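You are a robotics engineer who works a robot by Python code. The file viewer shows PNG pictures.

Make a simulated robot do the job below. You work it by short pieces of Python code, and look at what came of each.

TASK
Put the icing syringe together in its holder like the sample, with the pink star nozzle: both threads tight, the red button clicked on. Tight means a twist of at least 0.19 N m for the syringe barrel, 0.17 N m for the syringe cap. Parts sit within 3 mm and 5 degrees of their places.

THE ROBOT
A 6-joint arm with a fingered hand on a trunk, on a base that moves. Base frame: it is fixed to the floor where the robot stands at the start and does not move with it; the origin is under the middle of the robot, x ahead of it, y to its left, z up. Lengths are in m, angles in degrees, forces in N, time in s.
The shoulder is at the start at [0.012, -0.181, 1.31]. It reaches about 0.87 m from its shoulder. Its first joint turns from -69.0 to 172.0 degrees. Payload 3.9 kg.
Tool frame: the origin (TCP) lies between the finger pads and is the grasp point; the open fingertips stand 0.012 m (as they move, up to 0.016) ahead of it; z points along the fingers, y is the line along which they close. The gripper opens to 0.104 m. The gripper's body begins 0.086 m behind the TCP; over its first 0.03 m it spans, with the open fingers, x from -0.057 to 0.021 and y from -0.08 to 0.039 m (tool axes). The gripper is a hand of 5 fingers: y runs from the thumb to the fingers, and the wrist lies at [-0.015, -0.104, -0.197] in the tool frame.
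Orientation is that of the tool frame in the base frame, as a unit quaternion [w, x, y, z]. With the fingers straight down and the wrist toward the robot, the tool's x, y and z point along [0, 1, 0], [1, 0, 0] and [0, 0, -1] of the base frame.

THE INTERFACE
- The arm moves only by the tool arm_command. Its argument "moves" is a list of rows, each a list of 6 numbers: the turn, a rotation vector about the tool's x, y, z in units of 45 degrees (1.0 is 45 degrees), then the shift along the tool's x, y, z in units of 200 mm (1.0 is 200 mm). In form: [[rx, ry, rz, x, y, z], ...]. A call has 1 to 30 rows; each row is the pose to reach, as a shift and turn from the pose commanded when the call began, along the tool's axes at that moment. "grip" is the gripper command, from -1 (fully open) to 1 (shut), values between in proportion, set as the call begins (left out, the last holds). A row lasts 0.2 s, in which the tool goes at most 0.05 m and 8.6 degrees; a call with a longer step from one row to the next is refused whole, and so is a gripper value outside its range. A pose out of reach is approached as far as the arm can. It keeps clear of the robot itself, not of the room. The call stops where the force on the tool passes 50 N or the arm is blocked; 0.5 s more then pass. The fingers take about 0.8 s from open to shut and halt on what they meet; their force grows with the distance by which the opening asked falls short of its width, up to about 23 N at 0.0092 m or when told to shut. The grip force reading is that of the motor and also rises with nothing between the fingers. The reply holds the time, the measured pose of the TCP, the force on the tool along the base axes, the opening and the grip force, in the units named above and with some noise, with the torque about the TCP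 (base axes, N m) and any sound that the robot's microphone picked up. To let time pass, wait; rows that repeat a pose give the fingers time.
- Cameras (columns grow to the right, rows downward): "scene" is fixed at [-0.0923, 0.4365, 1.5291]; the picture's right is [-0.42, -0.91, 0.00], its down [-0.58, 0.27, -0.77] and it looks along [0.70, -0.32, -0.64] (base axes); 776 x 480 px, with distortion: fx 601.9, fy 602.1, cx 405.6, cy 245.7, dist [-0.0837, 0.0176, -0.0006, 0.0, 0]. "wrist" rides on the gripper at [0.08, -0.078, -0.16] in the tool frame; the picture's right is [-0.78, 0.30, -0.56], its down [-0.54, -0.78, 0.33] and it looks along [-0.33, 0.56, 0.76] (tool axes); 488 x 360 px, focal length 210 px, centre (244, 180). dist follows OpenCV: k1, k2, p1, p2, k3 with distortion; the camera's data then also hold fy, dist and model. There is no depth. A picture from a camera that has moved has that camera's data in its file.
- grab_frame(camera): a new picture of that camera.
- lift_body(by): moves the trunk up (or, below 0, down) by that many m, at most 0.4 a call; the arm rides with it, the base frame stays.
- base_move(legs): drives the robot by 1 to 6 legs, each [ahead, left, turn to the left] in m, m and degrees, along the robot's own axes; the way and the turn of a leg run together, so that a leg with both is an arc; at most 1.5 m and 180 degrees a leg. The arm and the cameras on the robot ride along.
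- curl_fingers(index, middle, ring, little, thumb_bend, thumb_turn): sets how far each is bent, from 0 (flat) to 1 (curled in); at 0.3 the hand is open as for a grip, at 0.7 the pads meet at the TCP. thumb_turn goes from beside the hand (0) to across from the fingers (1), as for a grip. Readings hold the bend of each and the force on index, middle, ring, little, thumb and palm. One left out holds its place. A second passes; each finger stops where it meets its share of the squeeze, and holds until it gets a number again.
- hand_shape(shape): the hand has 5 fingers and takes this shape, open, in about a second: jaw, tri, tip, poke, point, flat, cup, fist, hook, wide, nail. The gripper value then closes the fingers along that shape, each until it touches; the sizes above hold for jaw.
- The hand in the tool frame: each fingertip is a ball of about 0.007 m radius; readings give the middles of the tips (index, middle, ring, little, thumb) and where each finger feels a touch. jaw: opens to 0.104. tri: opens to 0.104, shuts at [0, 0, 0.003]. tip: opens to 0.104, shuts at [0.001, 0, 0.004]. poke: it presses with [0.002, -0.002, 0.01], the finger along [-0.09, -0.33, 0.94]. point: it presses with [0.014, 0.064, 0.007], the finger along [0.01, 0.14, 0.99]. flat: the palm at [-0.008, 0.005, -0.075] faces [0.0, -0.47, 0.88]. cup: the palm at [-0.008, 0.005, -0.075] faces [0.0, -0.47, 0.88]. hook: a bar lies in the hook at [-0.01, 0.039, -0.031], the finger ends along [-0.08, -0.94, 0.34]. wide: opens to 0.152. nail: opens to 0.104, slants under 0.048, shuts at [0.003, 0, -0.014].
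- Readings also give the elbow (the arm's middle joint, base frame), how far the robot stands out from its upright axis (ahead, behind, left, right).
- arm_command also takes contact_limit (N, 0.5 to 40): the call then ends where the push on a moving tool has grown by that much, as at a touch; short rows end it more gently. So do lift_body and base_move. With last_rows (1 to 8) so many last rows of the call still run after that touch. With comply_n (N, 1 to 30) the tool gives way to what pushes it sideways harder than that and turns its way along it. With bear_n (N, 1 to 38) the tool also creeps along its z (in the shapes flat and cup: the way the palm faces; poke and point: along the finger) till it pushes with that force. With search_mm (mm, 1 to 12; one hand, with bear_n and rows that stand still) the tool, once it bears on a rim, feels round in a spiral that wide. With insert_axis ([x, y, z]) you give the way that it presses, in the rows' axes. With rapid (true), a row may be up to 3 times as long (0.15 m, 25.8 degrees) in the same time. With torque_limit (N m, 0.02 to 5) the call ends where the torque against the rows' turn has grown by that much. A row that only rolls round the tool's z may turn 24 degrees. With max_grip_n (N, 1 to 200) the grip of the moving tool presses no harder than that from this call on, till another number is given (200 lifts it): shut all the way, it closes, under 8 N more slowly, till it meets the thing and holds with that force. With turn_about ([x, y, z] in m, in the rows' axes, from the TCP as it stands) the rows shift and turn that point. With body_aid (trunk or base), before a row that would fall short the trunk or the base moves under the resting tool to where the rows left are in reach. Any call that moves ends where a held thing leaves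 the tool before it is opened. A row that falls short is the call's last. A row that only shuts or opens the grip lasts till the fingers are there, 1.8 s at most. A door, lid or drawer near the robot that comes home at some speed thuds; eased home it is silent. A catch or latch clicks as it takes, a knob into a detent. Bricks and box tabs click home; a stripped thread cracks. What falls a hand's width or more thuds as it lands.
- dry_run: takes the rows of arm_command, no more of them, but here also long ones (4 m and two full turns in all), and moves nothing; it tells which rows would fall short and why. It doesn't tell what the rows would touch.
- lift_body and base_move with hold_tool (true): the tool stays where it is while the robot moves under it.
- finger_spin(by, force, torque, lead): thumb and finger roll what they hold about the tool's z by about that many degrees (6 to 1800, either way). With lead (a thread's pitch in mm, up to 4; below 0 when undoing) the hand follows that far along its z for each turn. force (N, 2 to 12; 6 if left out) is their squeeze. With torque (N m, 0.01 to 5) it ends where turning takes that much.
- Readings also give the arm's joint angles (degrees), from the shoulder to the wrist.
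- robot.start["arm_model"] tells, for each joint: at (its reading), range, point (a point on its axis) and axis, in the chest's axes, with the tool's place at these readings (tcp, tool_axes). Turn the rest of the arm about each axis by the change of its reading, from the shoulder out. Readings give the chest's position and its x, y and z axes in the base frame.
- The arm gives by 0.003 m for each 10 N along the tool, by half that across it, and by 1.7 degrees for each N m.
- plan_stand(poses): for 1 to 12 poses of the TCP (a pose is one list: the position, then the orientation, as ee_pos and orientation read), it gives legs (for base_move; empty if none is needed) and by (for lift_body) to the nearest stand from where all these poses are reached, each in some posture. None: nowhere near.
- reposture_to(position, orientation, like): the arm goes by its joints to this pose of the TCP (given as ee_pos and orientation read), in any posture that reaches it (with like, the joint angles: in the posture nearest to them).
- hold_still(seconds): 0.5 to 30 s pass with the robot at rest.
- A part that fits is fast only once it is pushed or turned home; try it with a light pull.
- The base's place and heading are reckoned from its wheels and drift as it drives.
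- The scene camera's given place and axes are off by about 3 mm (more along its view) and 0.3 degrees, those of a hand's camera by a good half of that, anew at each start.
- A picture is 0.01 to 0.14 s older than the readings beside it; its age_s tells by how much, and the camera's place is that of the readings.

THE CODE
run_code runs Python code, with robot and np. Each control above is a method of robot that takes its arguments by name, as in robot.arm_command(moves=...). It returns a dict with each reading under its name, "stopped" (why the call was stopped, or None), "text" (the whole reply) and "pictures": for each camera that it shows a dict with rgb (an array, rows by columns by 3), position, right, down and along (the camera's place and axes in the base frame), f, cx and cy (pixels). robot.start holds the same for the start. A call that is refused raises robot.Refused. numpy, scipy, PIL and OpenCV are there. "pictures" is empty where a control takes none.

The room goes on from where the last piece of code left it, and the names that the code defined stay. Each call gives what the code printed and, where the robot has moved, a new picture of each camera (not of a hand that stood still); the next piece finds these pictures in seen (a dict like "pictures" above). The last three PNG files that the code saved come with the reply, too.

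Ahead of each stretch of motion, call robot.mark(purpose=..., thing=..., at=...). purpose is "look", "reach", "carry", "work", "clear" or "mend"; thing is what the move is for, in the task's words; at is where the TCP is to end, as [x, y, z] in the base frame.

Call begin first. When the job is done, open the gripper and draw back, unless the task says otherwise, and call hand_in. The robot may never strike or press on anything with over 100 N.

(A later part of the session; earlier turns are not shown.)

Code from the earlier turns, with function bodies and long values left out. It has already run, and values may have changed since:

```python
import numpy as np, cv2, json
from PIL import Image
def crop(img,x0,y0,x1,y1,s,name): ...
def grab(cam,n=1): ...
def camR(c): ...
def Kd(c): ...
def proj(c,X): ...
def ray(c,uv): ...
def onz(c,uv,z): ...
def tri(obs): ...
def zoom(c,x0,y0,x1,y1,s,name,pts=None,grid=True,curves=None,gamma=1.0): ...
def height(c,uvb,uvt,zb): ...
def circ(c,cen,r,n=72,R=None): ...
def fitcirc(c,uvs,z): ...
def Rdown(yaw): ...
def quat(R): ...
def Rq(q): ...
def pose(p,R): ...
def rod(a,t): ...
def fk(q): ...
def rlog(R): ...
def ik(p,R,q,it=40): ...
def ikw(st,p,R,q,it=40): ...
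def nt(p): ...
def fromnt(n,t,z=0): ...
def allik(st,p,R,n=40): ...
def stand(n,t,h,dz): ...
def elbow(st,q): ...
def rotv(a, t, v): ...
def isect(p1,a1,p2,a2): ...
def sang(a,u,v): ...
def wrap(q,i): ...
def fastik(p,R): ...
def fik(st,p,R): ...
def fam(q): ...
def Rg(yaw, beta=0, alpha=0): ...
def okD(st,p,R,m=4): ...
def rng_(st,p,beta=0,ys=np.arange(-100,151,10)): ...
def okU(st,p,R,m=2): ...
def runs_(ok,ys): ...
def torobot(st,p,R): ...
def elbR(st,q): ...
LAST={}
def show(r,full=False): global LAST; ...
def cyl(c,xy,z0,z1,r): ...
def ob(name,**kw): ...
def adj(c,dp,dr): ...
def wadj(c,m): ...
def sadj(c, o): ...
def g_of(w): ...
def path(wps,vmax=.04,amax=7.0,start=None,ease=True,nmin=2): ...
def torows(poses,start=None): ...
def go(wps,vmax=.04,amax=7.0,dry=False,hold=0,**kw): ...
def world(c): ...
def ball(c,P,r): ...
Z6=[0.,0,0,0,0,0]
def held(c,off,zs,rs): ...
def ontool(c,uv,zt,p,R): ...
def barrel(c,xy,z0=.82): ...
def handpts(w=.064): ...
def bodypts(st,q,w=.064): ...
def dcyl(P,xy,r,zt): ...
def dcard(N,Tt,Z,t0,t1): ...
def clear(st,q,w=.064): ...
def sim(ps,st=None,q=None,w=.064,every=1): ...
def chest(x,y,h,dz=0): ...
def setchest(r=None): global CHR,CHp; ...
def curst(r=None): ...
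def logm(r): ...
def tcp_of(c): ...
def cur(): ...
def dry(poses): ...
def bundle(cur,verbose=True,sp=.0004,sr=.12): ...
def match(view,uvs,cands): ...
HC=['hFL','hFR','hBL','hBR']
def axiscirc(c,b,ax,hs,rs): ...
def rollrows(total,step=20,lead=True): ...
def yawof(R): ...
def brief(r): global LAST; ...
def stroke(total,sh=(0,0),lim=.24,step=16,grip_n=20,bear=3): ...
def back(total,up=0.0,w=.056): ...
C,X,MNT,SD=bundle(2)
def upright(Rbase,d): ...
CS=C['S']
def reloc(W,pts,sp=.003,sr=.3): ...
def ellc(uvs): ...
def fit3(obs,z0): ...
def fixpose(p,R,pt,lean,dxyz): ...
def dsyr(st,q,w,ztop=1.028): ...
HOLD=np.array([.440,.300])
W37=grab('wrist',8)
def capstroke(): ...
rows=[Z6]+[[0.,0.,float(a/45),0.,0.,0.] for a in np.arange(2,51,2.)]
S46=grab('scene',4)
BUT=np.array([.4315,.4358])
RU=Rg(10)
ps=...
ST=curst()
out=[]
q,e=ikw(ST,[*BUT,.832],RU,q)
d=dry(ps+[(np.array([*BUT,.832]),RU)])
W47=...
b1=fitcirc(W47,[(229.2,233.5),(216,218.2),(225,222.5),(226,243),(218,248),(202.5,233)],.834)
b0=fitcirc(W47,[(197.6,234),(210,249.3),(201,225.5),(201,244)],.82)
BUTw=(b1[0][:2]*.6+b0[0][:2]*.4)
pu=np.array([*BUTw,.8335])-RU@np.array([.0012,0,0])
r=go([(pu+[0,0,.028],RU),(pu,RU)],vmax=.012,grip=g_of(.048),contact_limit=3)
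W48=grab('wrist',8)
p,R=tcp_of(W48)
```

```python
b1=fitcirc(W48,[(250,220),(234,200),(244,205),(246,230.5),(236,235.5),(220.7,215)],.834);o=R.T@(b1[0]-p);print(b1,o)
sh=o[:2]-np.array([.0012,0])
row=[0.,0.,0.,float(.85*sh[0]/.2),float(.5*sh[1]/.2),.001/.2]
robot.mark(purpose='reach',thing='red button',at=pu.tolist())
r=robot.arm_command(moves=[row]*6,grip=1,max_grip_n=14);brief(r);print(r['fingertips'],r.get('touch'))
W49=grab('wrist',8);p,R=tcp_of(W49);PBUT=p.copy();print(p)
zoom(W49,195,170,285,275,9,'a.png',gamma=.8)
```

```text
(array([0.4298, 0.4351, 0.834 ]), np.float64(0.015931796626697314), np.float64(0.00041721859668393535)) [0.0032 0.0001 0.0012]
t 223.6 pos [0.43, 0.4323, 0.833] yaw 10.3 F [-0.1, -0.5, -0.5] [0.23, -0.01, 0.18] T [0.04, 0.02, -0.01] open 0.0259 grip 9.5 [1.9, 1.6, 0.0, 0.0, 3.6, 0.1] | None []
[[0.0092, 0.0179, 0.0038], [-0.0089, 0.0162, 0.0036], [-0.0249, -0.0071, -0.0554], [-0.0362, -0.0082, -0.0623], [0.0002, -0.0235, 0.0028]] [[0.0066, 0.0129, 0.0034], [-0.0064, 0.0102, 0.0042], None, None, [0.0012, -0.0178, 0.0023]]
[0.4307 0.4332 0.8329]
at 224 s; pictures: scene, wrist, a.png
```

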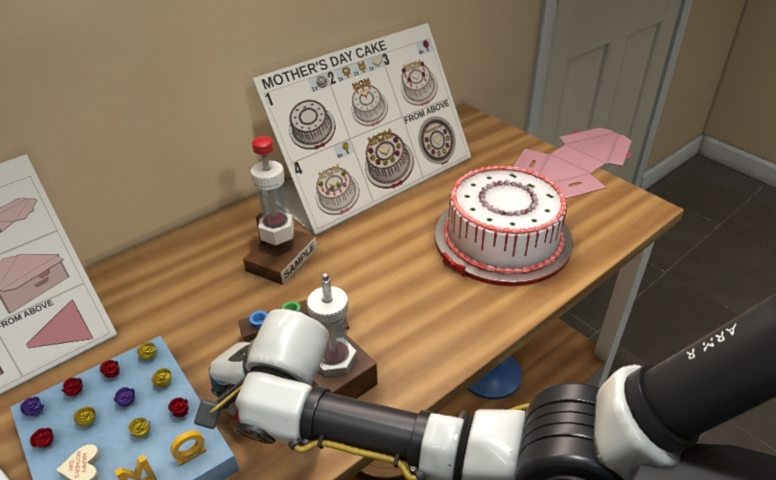

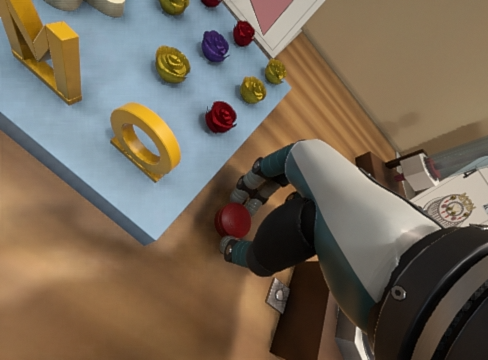

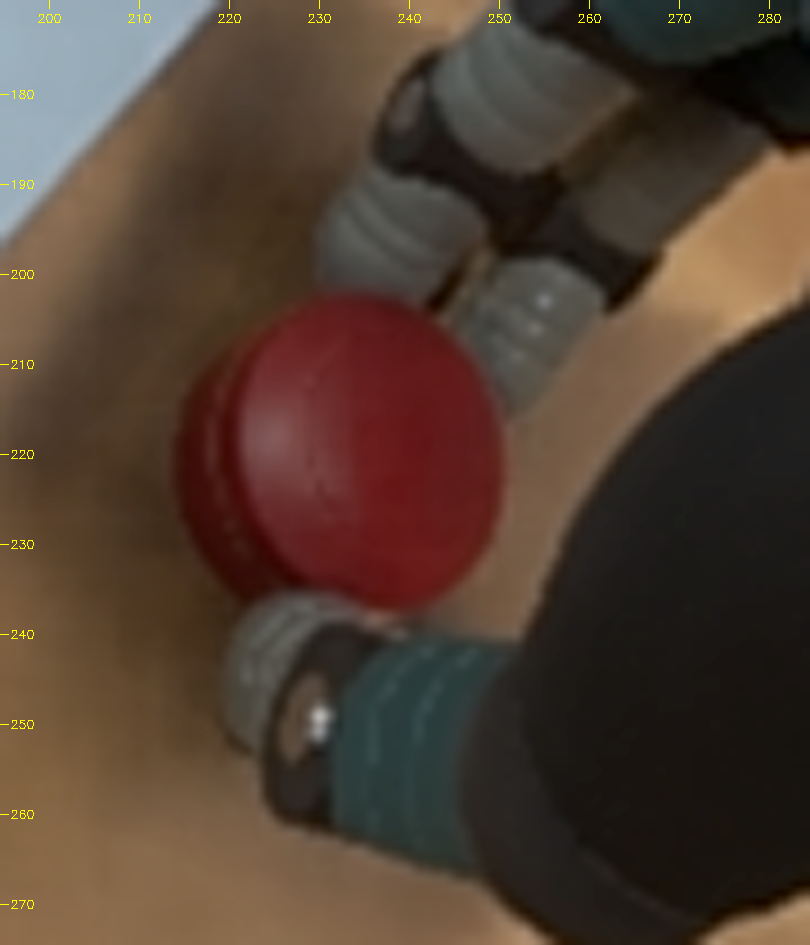

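```python
CW=reloc(W37,[(X['hFL'],(177.5,197)),(X['hFR'],(138,248)),(X['hBR'],(192.5,282.3))],sr=.2)
print('tip',tri([(CS,(324.6,274.5)),(CW,(253.8,211.2))]),'shoulder',tri([(CS,(325.2,279.3)),(CW,(248.3,213.5))]))
p,R=tcp_of(W49)
b1=fitcirc(W49,[(250.5,222),(235,202.2),(244.5,207),(246.5,233),(237,237.4),(220.9,216)],.834);but_t=R.T@(b1[0]-p);print(but_t)
butn=R.T@np.array([0,0,-1.]);RH=upright(Rg(60),butn)
ph=np.array([.4415,.2995,1.056])-RH@np.array([but_t[0]-.001,but_t[1],0])
wp=[(p+[0,0,.025],R),(p+[0,0,.13],Rg(22)),(np.r_[p[:2]+.3*(ph-p)[:2],1.05],Rg(38)),(np.r_[p[:2]+.8*(ph-p)[:2],1.072],Rg(54)),(ph+[0,0,.012],RH),(ph,RH)]
ps=path(wp,vmax=.028,amax=7)
q=np.array(LAST['joint angles'],float);ST=curst();out=[]
for a,b in ps:
    q,e=ikw(ST,a,b,q);out.append((dsyr(ST,q,.03,1.03),float(round(np.linalg.norm(a[:2]-HOLD),3)),float(round(a[2],3))))
print(out,q)
d=dry(ps)
if 'every row is in reach' in d['text']:
    robot.mark(purpose='carry',thing='red button',at=[.441,.300,1.035])
    r=robot.arm_command(moves=torows(ps));brief(r);print(r['fingertips'])
    W50=grab('wrist',8);S50=grab('scene',8)
    zoom(W50,120,170,280,310,7,'a.png',gamma=.9,pts=[proj(wadj(W50,MNT),X[k])[0] for k in HC])
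    zoom(S50,295,235,360,320,12,'b.png',gamma=.9)
    zoom(W50,175,190,260,260,13,'c.png',gamma=.9)
```

```text
reloc [-0.4197 -0.6547  0.3721] [-0.034  -0.0151 -0.0205] res [-0.1  0.1  0.  -0.2  0.1  0.1]
tip (array([0.4401, 0.2991, 1.0318]), [array([-0.13, -0.12]), array([-0.26, -0.03])]) shoulder (array([0.4402, 0.2992, 1.0238]), [array([-0.19, -0.17]), array([-0.37, -0.03])])
[ 0.0032 -0.0026 -0.0011]
[(41, 0.133, 0.848), (41, 0.133, 0.874), (48, 0.133, 0.901), (58, 0.133, 0.927), (66, 0.133, 0.954), (72, 0.126, 0.979), (69, 0.115, 1.003), (66, 0.104, 1.028), (64, 0.092, 1.051), (42, 0.067, 1.059), (30, 0.041, 1.067), (29, 0.016, 1.07), (25, 0.004, 1.064), (18, 0.004, 1.056)] [ 22.4749  34.418    0.     107.9031  50.6083 -90.6693 -13.6916]
every row is in reach
t 226.9 pos [0.4435, 0.2995, 1.0568] yaw 60.2 F [0.5, 0.4, 0.2]  T [-0.01, 0.0, 0.01] open 0.0239 grip 9.6 [5.2, 4.3, 0.0, 0.0, 8.8, 0.0] | None []
[[0.0078, 0.0184, 0.0035], [-0.009, 0.0147, 0.0041], [-0.0249, -0.0047, -0.0647], [-0.0368, -0.005, -0.0707], [-0.0001, -0.0225, 0.003]]
at 227 s; pictures: scene, wrist, a.png, b.png, c.png
```

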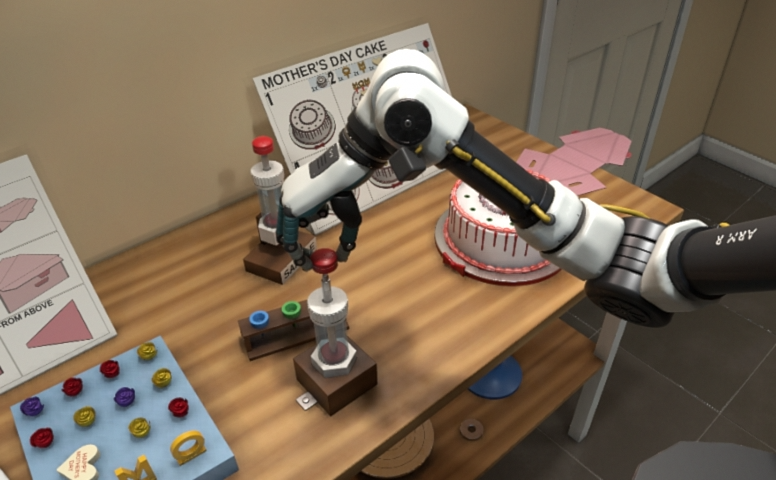

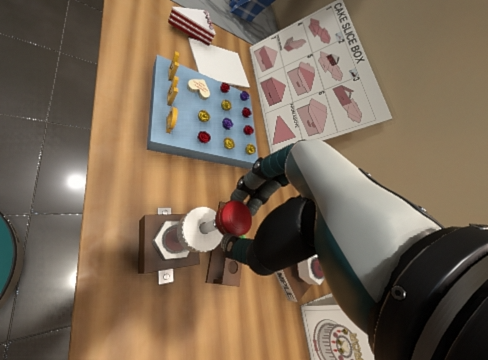

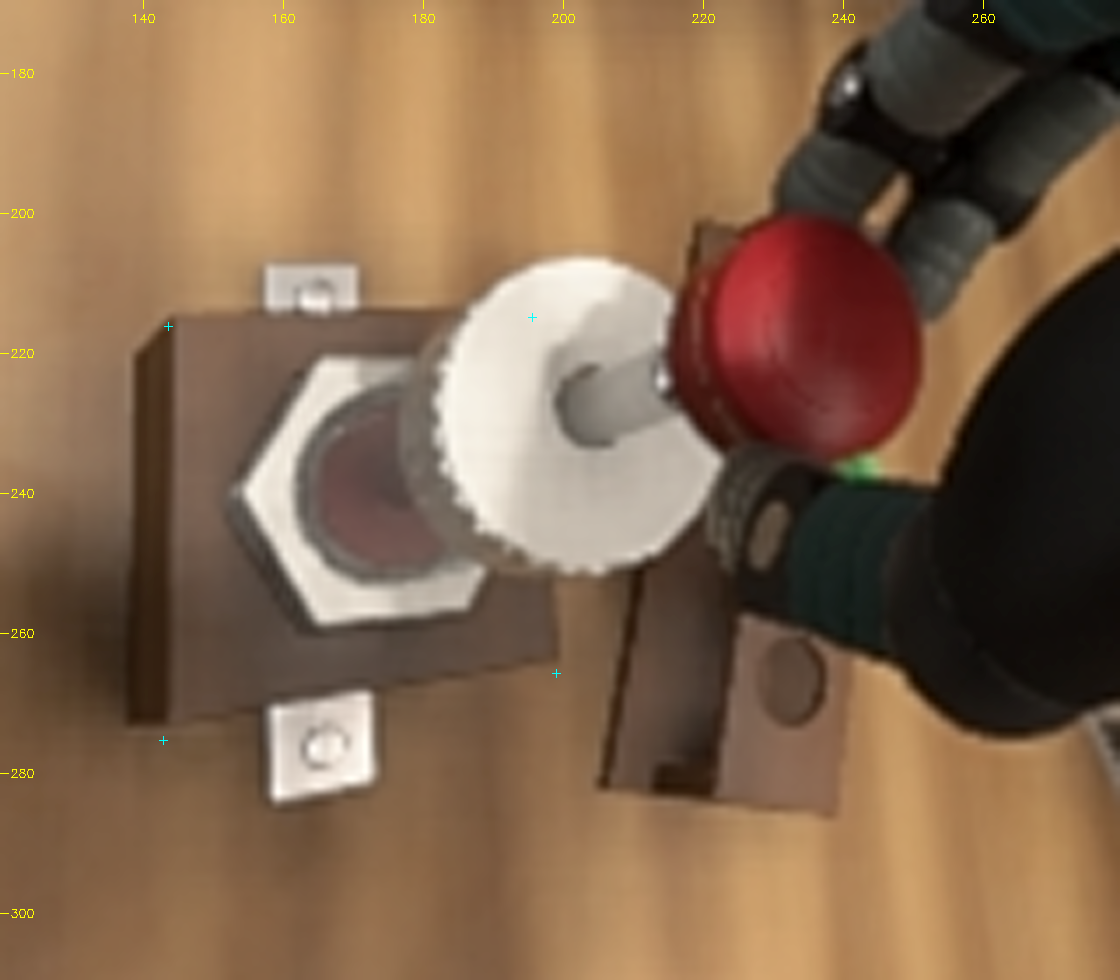

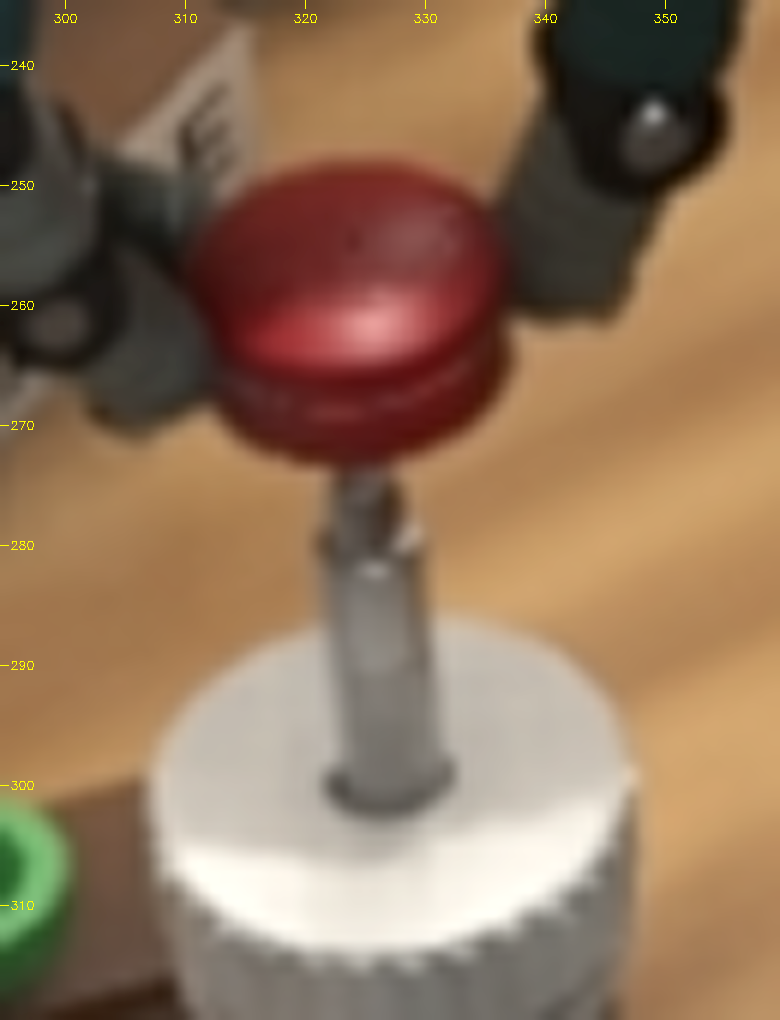

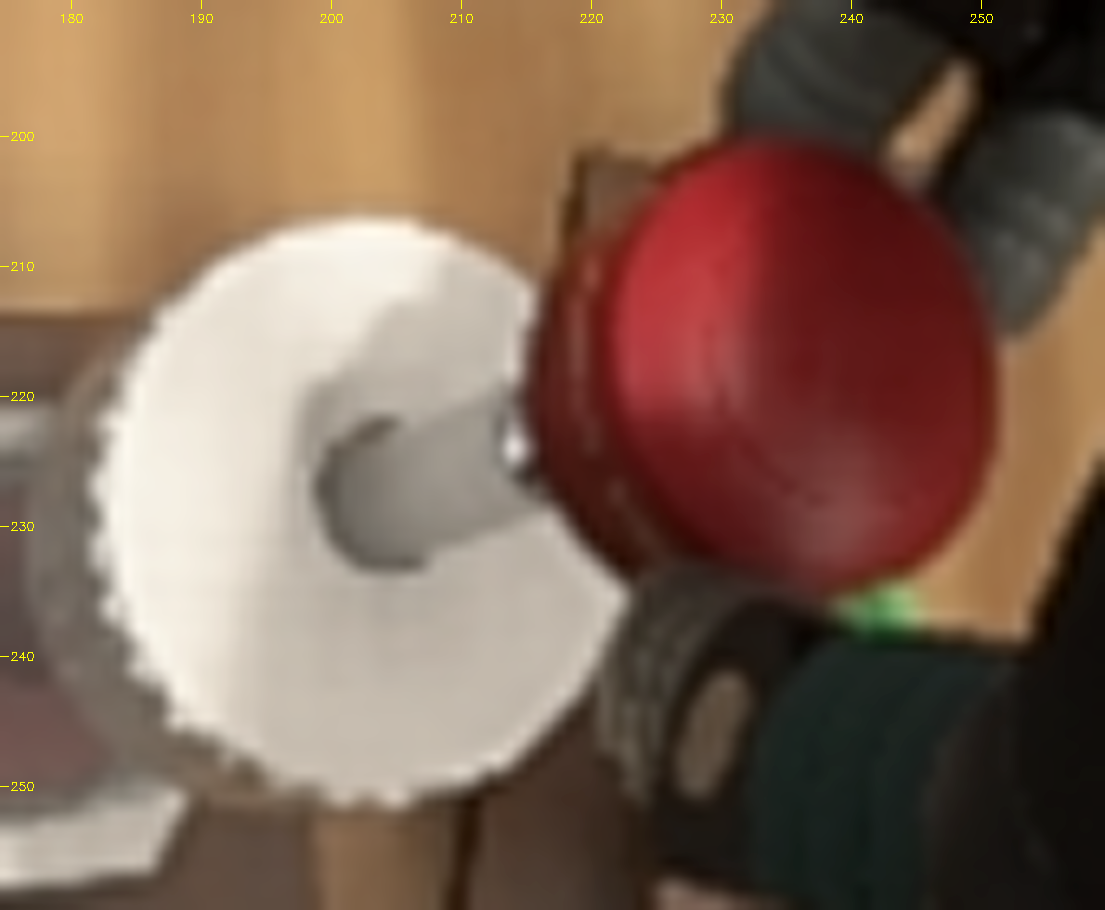

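```python
CW=reloc(W50,[(X['hFL'],(144.5,214.5)),(X['hFR'],(143.6,273)),(X['hBR'],(199.3,263.7))],sr=.2)
bt=fit3([(CS,[(310.3,258),(337.3,255.5),(323,266),(315,263.8),(332,263),(314,251.5),(333,250)]),(CW,[(251.2,219),(235,200.2),(245,205),(247,231),(237.5,235.5),(221.6,215),(226,203.7),(226,229)])],1.06)
cp=fit3([(CS,[(307,301),(347.5,299),(326,313.8),(313,290.5),(339,288.5),(314,310.5),(340,309.5)]),(CW,[(202,206.2),(182,228),(204,251.3),(188,212),(189,245),(217,246),(214,210.5)])],.99)
print('button rim',bt,'cap',cp)
sho=tri([(CS,(325.3,279.7)),(CW,(217.8,223))]);print('shoulder',sho)
for z in (1.030,1.0318,1.033):print(z,onz(CS,(324.8,274.8),z))
print('offset to shoulder',(bt[0]-sho[0])*1e3,'to cap',(bt[0]-cp[0])*1e3)
zoom(W50,175,190,260,260,13,'c.png',gamma=.9,curves=[circ(CW,sho[0],.005),circ(CW,bt[0],bt[1]),circ(CW,bt[0]-[0,0,.014],bt[1]),circ(CW,cp[0],.0062)])
zoom(S50,295,235,360,320,12,'b.png',gamma=.9,curves=[circ(CS,sho[0],.005),circ(CS,bt[0],bt[1]),circ(CS,bt[0]-[0,0,.014],bt[1]),circ(CS,cp[0],.0062)])
```

```text
reloc [-0.4005 -2.5749  1.0021] [-0.0752 -0.0052  0.018 ] res [-0.1 -0.   0.1 -0.   0.1  0.1]
button rim (array([0.4395, 0.2979, 1.0604]), np.float64(0.0159), np.float64(0.91)) cap (array([0.439 , 0.2998, 0.9901]), np.float64(0.0254), np.float64(1.41))
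shoulder (array([0.4392, 0.2993, 1.024 ]), [array([-0.16, -0.11]), array([-0.2 ,  0.13])])
1.03 [0.4411 0.2985 1.03  ]
1.0318 [0.4392 0.299  1.0318]
1.033 [0.4379 0.2993 1.033 ]
offset to shoulder [ 0.332  -1.3997 36.4842] to cap [ 0.5134 -1.8519 70.3464]
at 227 s; pictures: c.png, b.png
```

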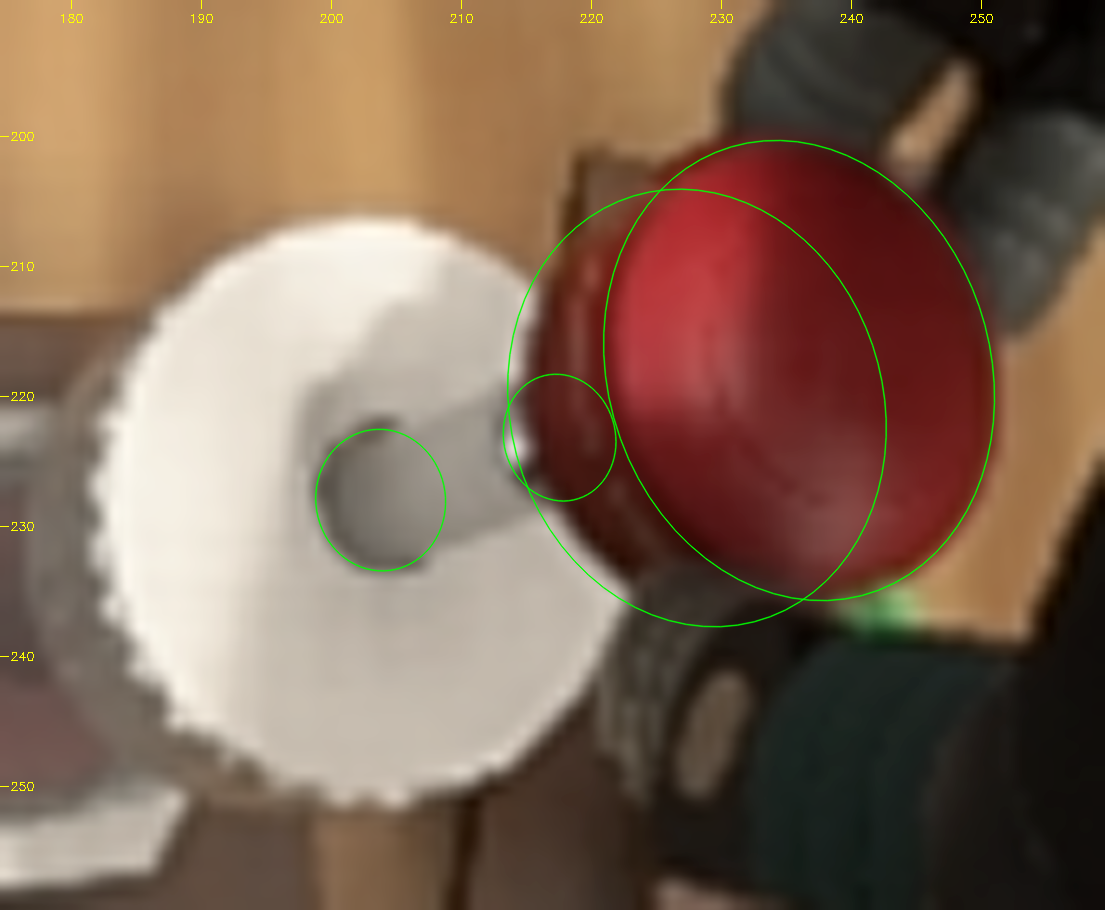

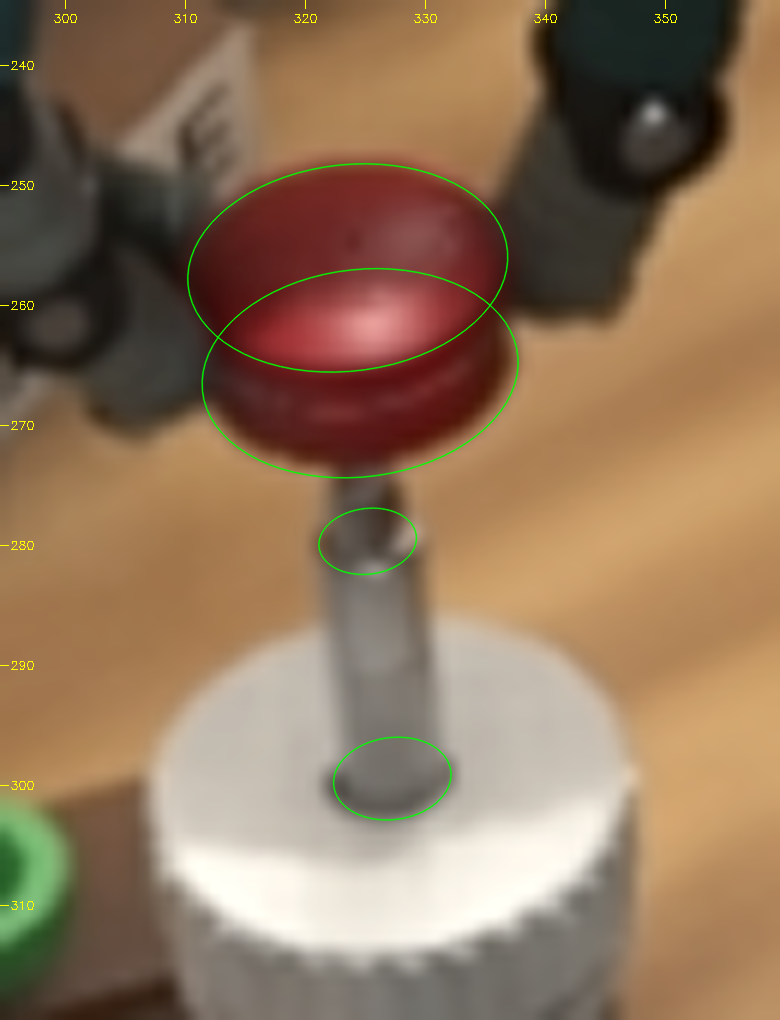

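```python
p,R=cur();PH0=p.copy()
d=np.array([-.0003,.001,0])
ps=[(p+d+[0,0,-z],R) for z in (.003,.007,.011,.0135,.0155,.017,.0185,.020,.0215,.023,.0245,.026)]
robot.mark(purpose='carry',thing='red button',at=[.441,.300,1.035])
r=robot.arm_command(moves=torows(ps),contact_limit=3,grip=1,max_grip_n=22);brief(r);print(cur()[0]-p,r['fingertips'])
W51=grab('wrist',8);S51=grab('scene',8)
zoom(S51,295,245,360,320,12,'b.png',gamma=.9)
zoom(W51,175,190,260,260,13,'c.png',gamma=.9)
```

```text
t 229.5 pos [0.4441, 0.3017, 1.0346] yaw 60.1 F [0.2, 0.3, 0.7]  T [-0.02, -0.03, -0.01] open 0.0214 grip 22.2 [10.6, 8.1, 0.0, 0.0, 18.7, 0.0] | stopped in row 11: the force on the tool changed by as much as was asked; the commanded pose now lies on the row's line, as far along as the tool got []
[ 0.0008 -0.0008 -0.0208] [[0.0095, 0.0182, 0.0034], [-0.0105, 0.0131, 0.004], [-0.0249, -0.0047, -0.0647], [-0.0368, -0.005, -0.0707], [0.0, -0.0211, 0.0026]]
at 230 s; pictures: scene, wrist, b.png, c.png
```

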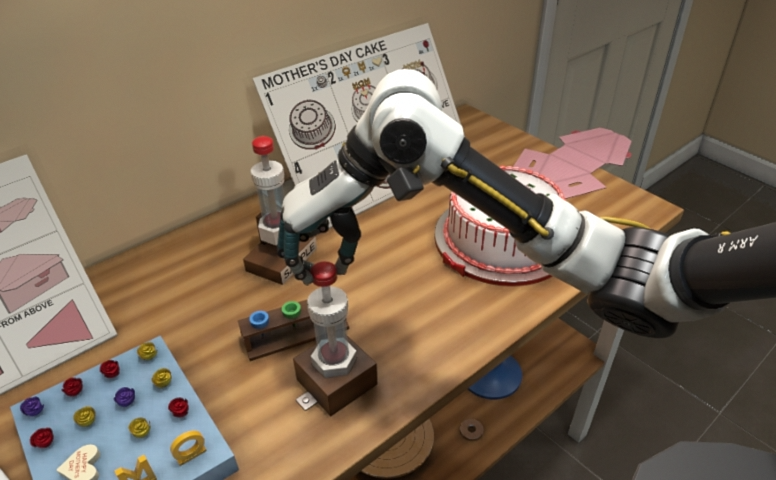

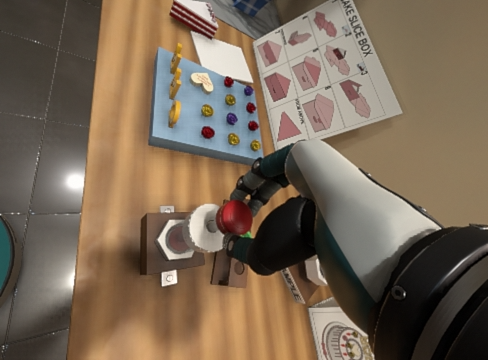

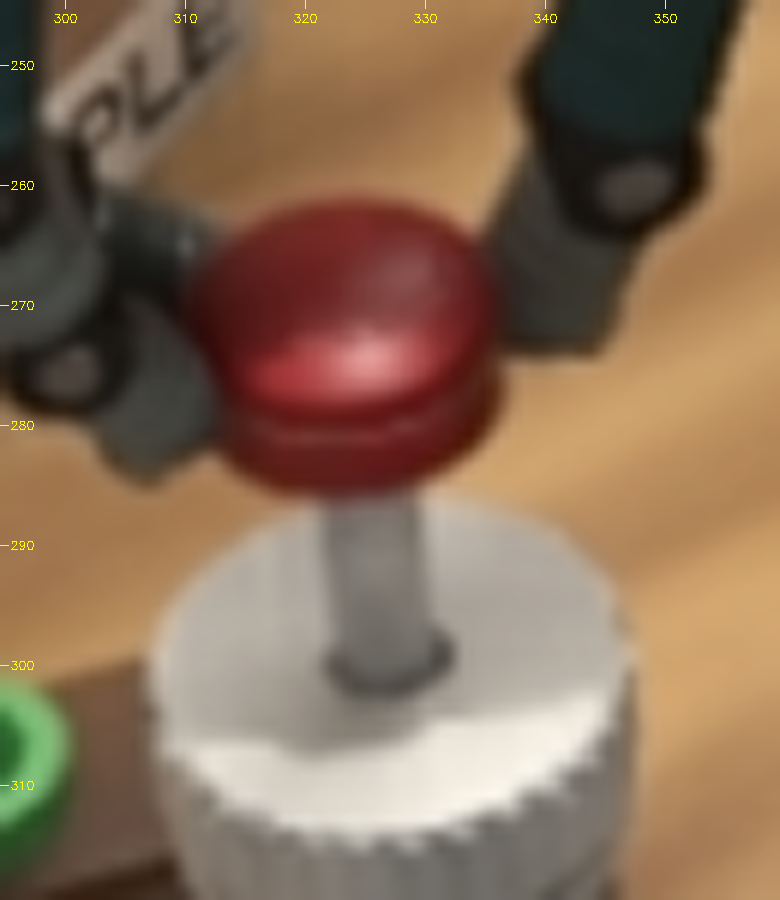

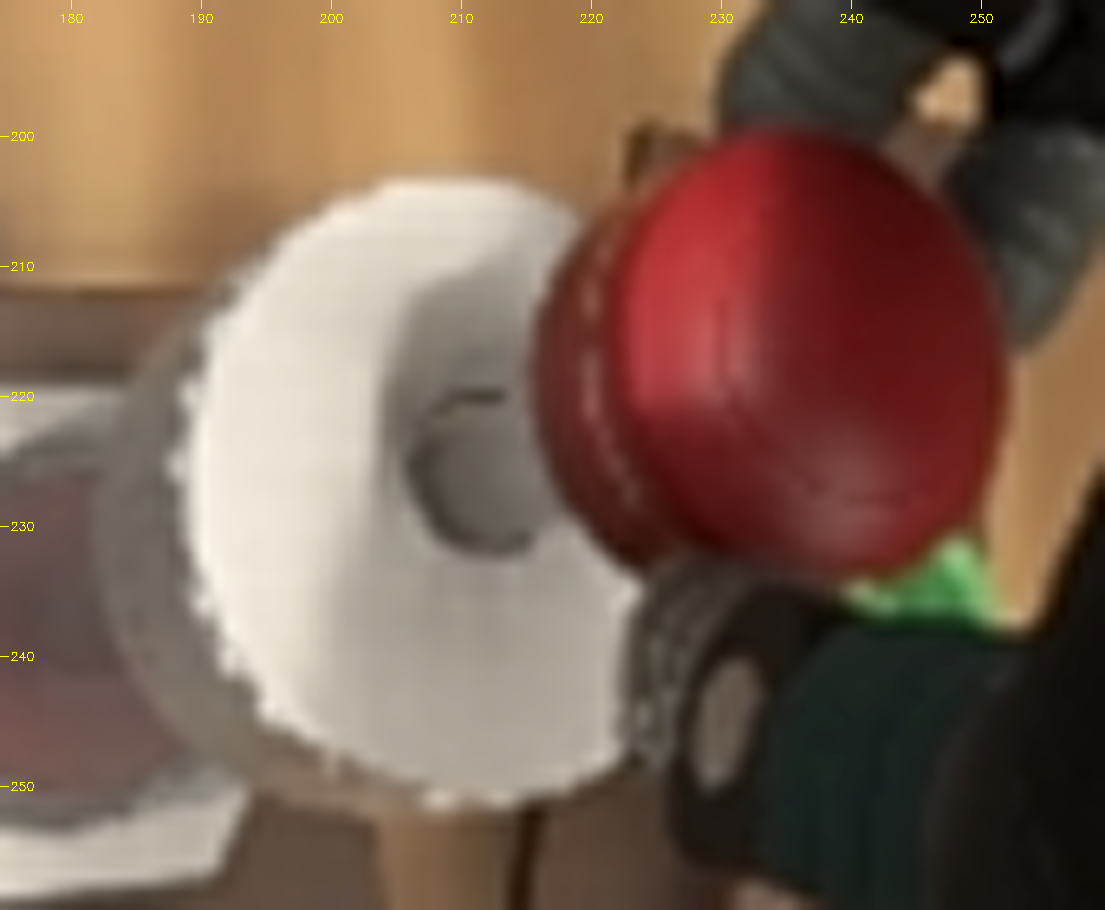

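```python
p,R=cur()
ps=[(p+[0,0,-z],R) for z in np.arange(.001,.0121,.001)]
robot.mark(purpose='work',thing='red button',at=[.441,.300,1.031])
r=robot.arm_command(moves=torows(ps),contact_limit=20);brief(r);print(r['text']);print(cur()[0]-p)
W52=grab('wrist',8);S52=grab('scene',8)
zoom(S52,295,245,360,320,12,'b.png',gamma=.9)
zoom(W52,175,190,260,260,13,'c.png',gamma=.9)
```

```text
t 232.1 pos [0.4438, 0.3005, 1.0317] yaw 60.1 F [-0.2, -0.5, 11.1]  T [0.06, 0.05, 0.05] open 0.0219 grip 22.4 [11.2, 8.2, 0.1, 0.0, 19.2, 0.0] | None ['heard: snap']
time_s: 232.1
ee_pos: [0.4438, 0.3005, 1.0317]
orientation: [0.004, 0.118, 0.993, 0.005]
force: [-0.2, -0.5, 11.1]
wrist_torque: [0.06, 0.05, 0.05]
opening: 0.0219
grasp_force: 22.4
shape: tri
bend: [0.62, 0.66, 1.0, 1.0, 0.58, 1.0]
finger forces: [11.2, 8.2, 0.1, 0.0, 19.2, 0.0]
fingertips: [[0.0095, 0.0182, 0.0034], [-0.0089, 0.0138, 0.003], [-0.025, -0.0037, -0.0664], [-0.0368, -0.005, -0.0707], [0.0004, -0.021, 0.002]]
touch: [[0.0079, 0.014, 0.0031], [-0.006, 0.0102, 0.0028], -, -, [0.0014, -0.0162, 0.0021]]
joint angles: [20.4, 32.7, 0.0, 106.9, 48.6, -88.1, -15.6]
elbow: [0.2197, 0.0082, 1.0858]
joints allow a turn about the tool's z of: [130.0, -60.0]
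trunk travel left (down, up): [-0.442, 0.016]
robot x, y, heading: [-0.1328, 0.1537, 47.2]
stands out: [0.556, 0.32, 0.284, 0.436]
chest position: [-0.1526, 0.1307, 1.3385]
chest axes: [[0.6817, 0.7316, -0.0005], [-0.7316, 0.6817, 0.0024], [0.0021, -0.0013, 1.0]]
heard: snap
[-0.0006 -0.0005 -0.0031]
at 232 s; pictures: scene, wrist, b.png, c.png
```

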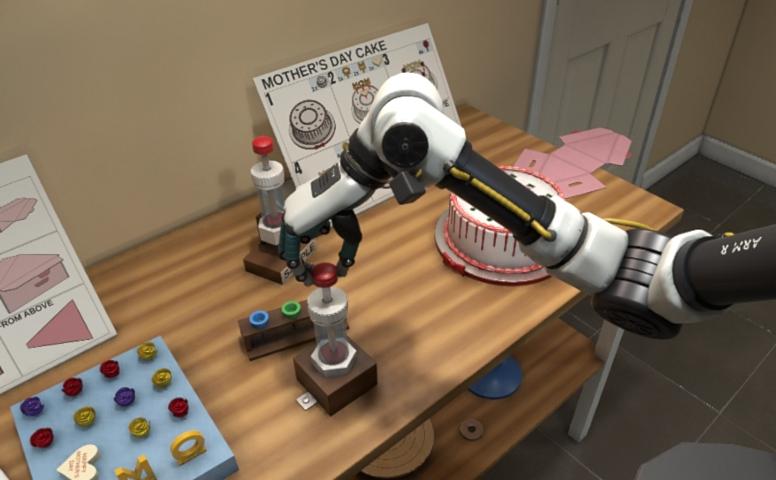

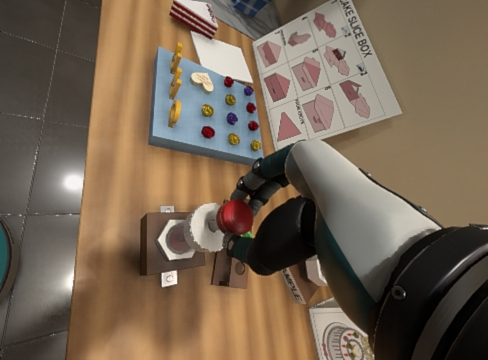

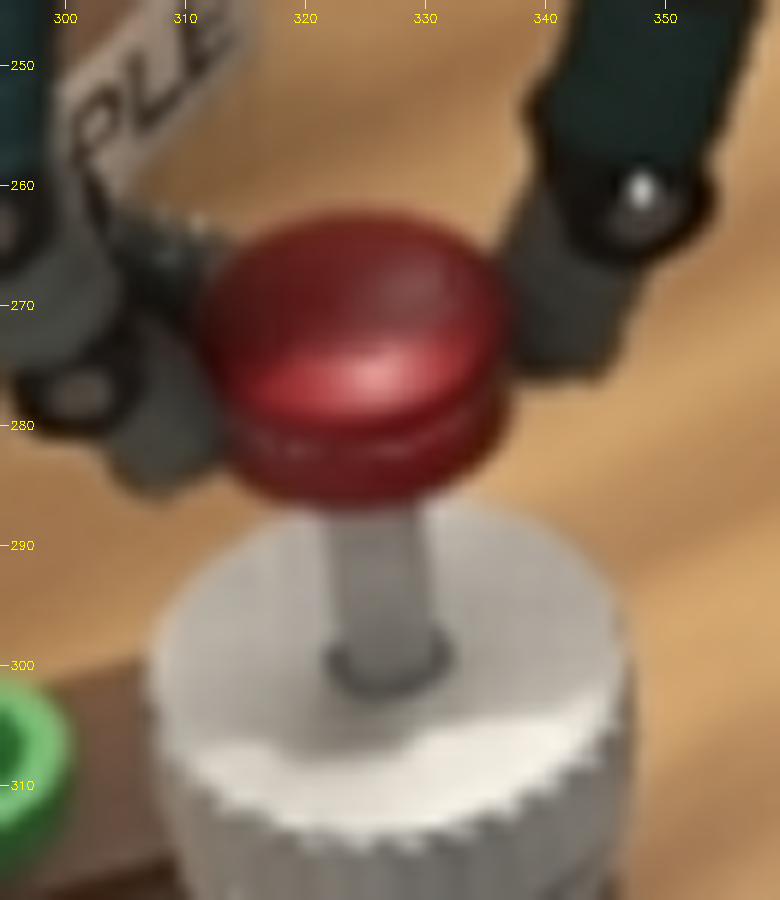

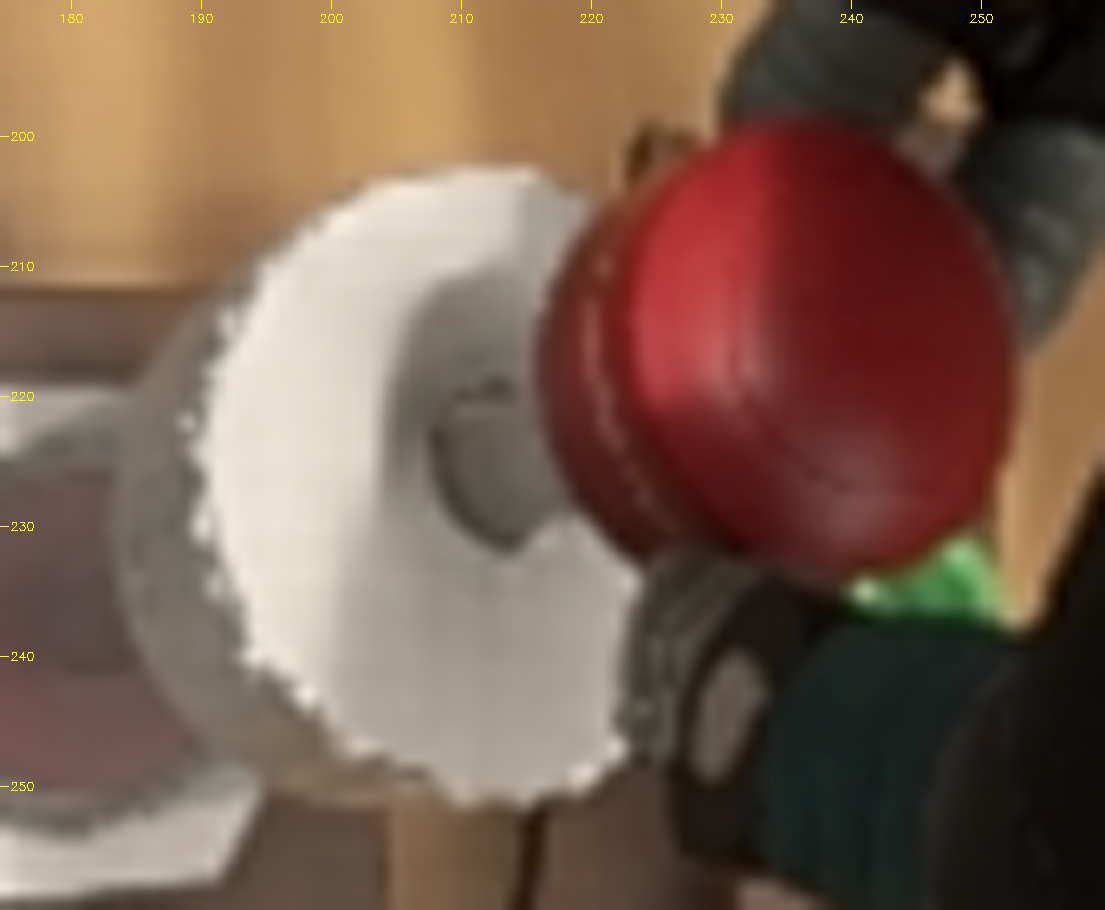

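```python
p,R=cur()
ps=[(p+[0,0,z],R) for z in (.005,.009,.012,.015,.017)]
robot.mark(purpose='work',thing='red button',at=[.441,.300,1.040])
r=robot.arm_command(moves=torows(ps));brief(r);print(cur()[0]-p)
S53=grab('scene',8)
a=zoom(S52,295,250,370,380,7,'b.png',gamma=.9);b=zoom(S53,295,250,370,380,7,'b.png',gamma=.9);Image.fromarray(np.hstack([a,b])).save('b.png')
```

```text
t 233.4 pos [0.4428, 0.3002, 1.0414] yaw 60.0 F [1.3, 0.0, -0.4]  T [0.06, -0.02, -0.01] open 0.0209 grip 18.4 [10.4, 6.8, 0.1, 0.0, 15.9, 0.1] | None []
[ 0.0003 -0.0004  0.0079]
at 234 s; pictures: scene, wrist, b.png
```

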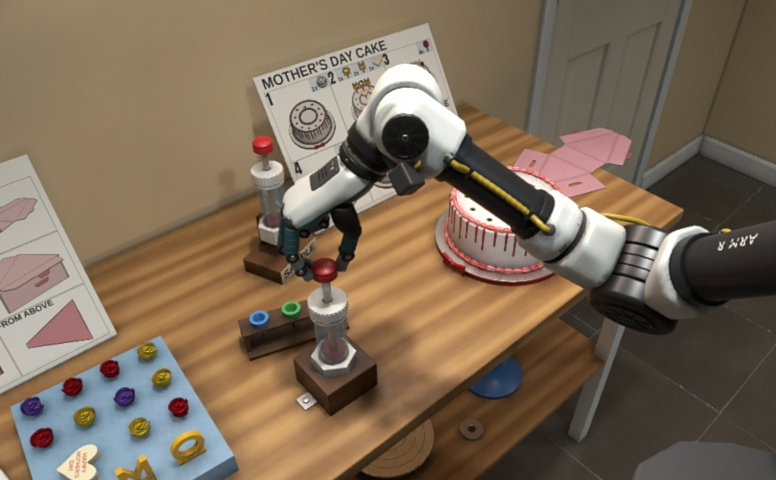

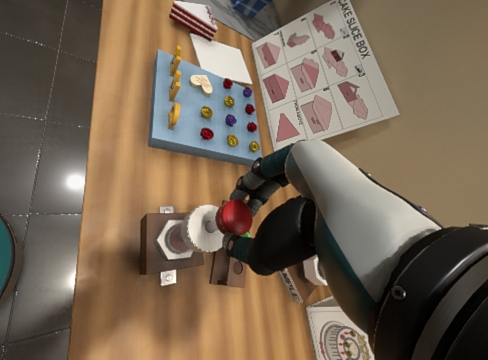

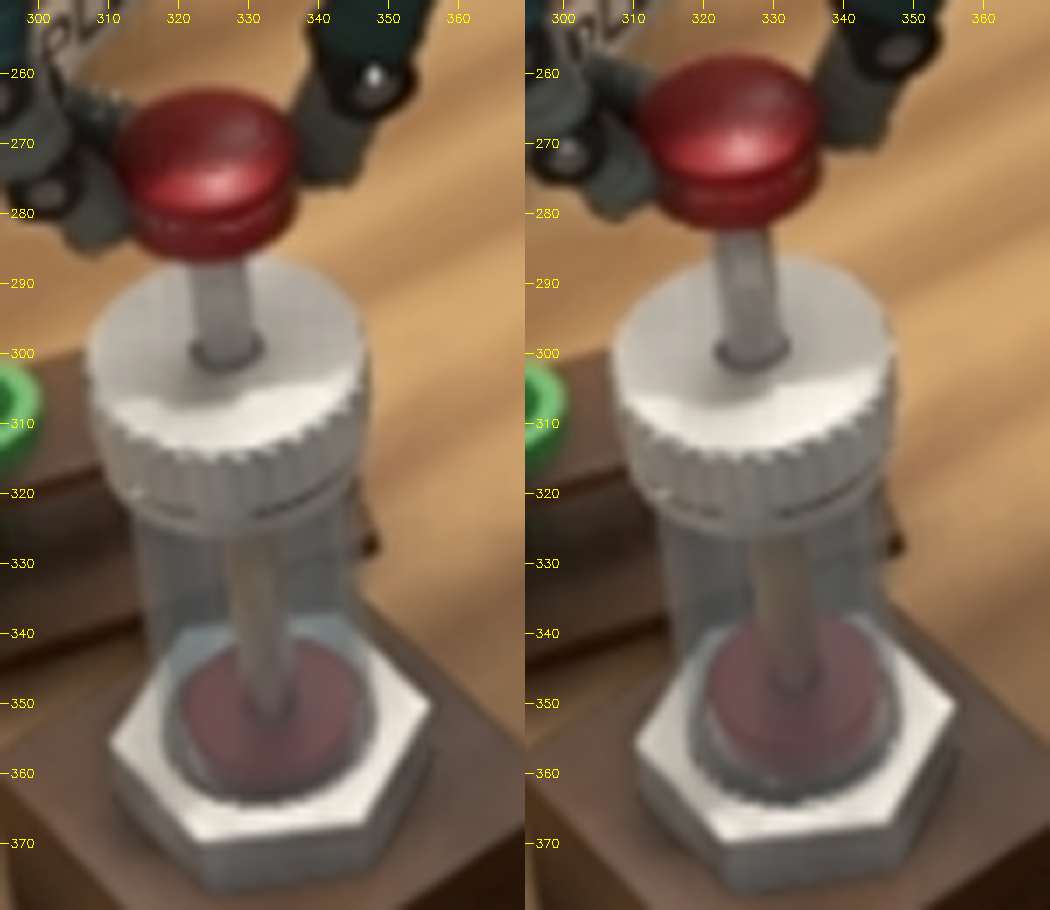

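```python
p,R=cur()
ps=[(p+[0,0,-z],R) for z in (.003,.006,.008,.0095,.011,.0125)]
robot.mark(purpose='work',thing='plunger',at=[.441,.300,1.032])
r=robot.arm_command(moves=torows(ps),contact_limit=3);brief(r)
p,R=cur()
pe=np.array([.385,.20,1.10])
ps=[(p,R),(p+[0,0,.012],R),(p+[0,0,.032],R)]
ps+=path([(np.r_[p[:2]+.3*(pe-p)[:2],1.088],Rg(62)),(pe,Rg(68))],vmax=.03,start=ps[-1])
sim(ps,w=.07,every=2)
d=dry(ps)
if 'every row is in reach' in d['text']:
    robot.mark(purpose='clear',thing='icing syringe',at=pe.tolist())
    r=robot.arm_command(moves=torows(ps),grip=-0.5);brief(r)
    W54=grab('wrist',8);S54=grab('scene',10)
    zoom(S54,225,125,390,420,4,'a.png',gamma=.9)
    zoom(W54,100,30,400,260,4,'b.png',gamma=.9)
```

```text
t 235.2 pos [0.4442, 0.3006, 1.0326] yaw 60.1 F [0.2, -0.3, 0.8]  T [0.04, -0.02, 0.03] open 0.0209 grip 22.0 [12.3, 8.7, 0.1, 0.0, 18.7, 0.0] | stopped in row 6: the force on the tool changed by as much as was asked; the commanded pose now lies on the row's line, as far along as the tool got []
0 [0.445 0.3   1.034] [21, 33, 107, 49, -88, -15]  {}
2 [0.445 0.3   1.066] [24, 35, 109, 51, -92, -13]  {}
4 [0.426 0.269 1.088] [18, 47, 116, 62, -88, -7]  {}
6 [0.399 0.223 1.096] [-5, 85, 125, 84, -51, -1] ERR 0.0023 {}
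7 [0.389 0.207 1.099] [-6, 85, 127, 84, -51, -2] ERR 0.0364 {}
8 [0.385 0.2   1.1  ] [-6, 85, 128, 84, -51, -2] ERR 0.0460 {}
would fall short: row 7, 8, 9 (row 7: the arm can't take that pose from this posture; short by 0.004 m and 0.0 degrees; the last pose is in reach with the trunk moved by -0.25 m; with body_aid the robot looks for a place from which the rows are in reach)
at 235 s; pictures: scene, wrist
```

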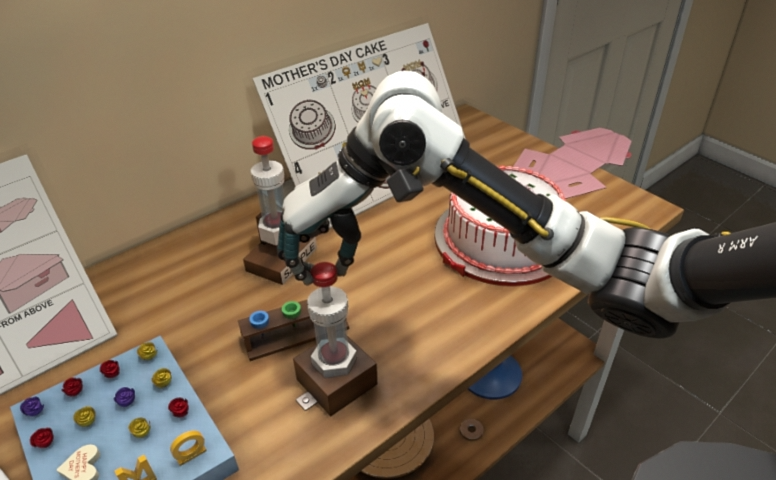

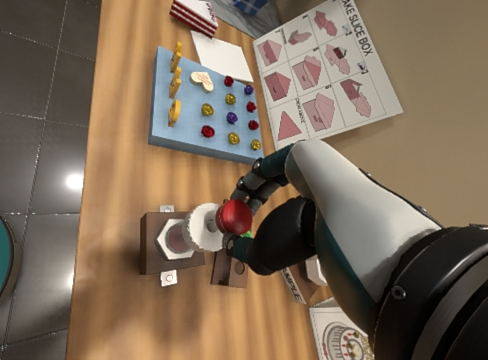

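```python
p,R=cur()
for pe,Re in [(np.array([.47,.235,1.15]),Rg(60,0,0)),(np.array([.46,.26,1.16]),Rg(55))]:
    ps=[(p,R),(p+[0,0,.012],R),(p+[0,0,.034],R)]
    ps+=path([(pe,Re)],vmax=.03,start=ps[-1])
    sim(ps,w=.08,every=2)
    d=dry(ps)
    if 'every row is in reach' in d['text']:
        robot.mark(purpose='clear',thing='icing syringe',at=pe.tolist())
        r=robot.arm_command(moves=torows(ps),grip=-1);brief(r)
        W54=grab('wrist',8);S54=grab('scene',10)
        zoom(S54,225,125,390,420,4,'a.png',gamma=.9)
        zoom(W54,90,110,330,300,5,'b.png',gamma=.9)
        break
```

```text
0 [0.445 0.3   1.034] [21, 33, 107, 49, -88, -15]  {}
2 [0.445 0.3   1.068] [24, 35, 109, 51, -92, -13]  {}
4 [0.453 0.278 1.096] [24, 42, 110, 59, -91, -10]  {}
6 [0.464 0.249 1.132] [25, 53, 111, 68, -89, -8]  {}
8 [0.47  0.235 1.15 ] [25, 58, 110, 73, -88, -7]  {}
every row is in reach
t 238.7 pos [0.4678, 0.2333, 1.1484] yaw 60.1 F [0.1, 0.1, -0.7]  T [-0.06, 0.02, -0.02] open 0.1039 grip 0.2 [0.0, 0.0, 0.0, 0.0, 0.1, 0.0] | None []
at 239 s; pictures: scene, wrist, a.png, b.png
```

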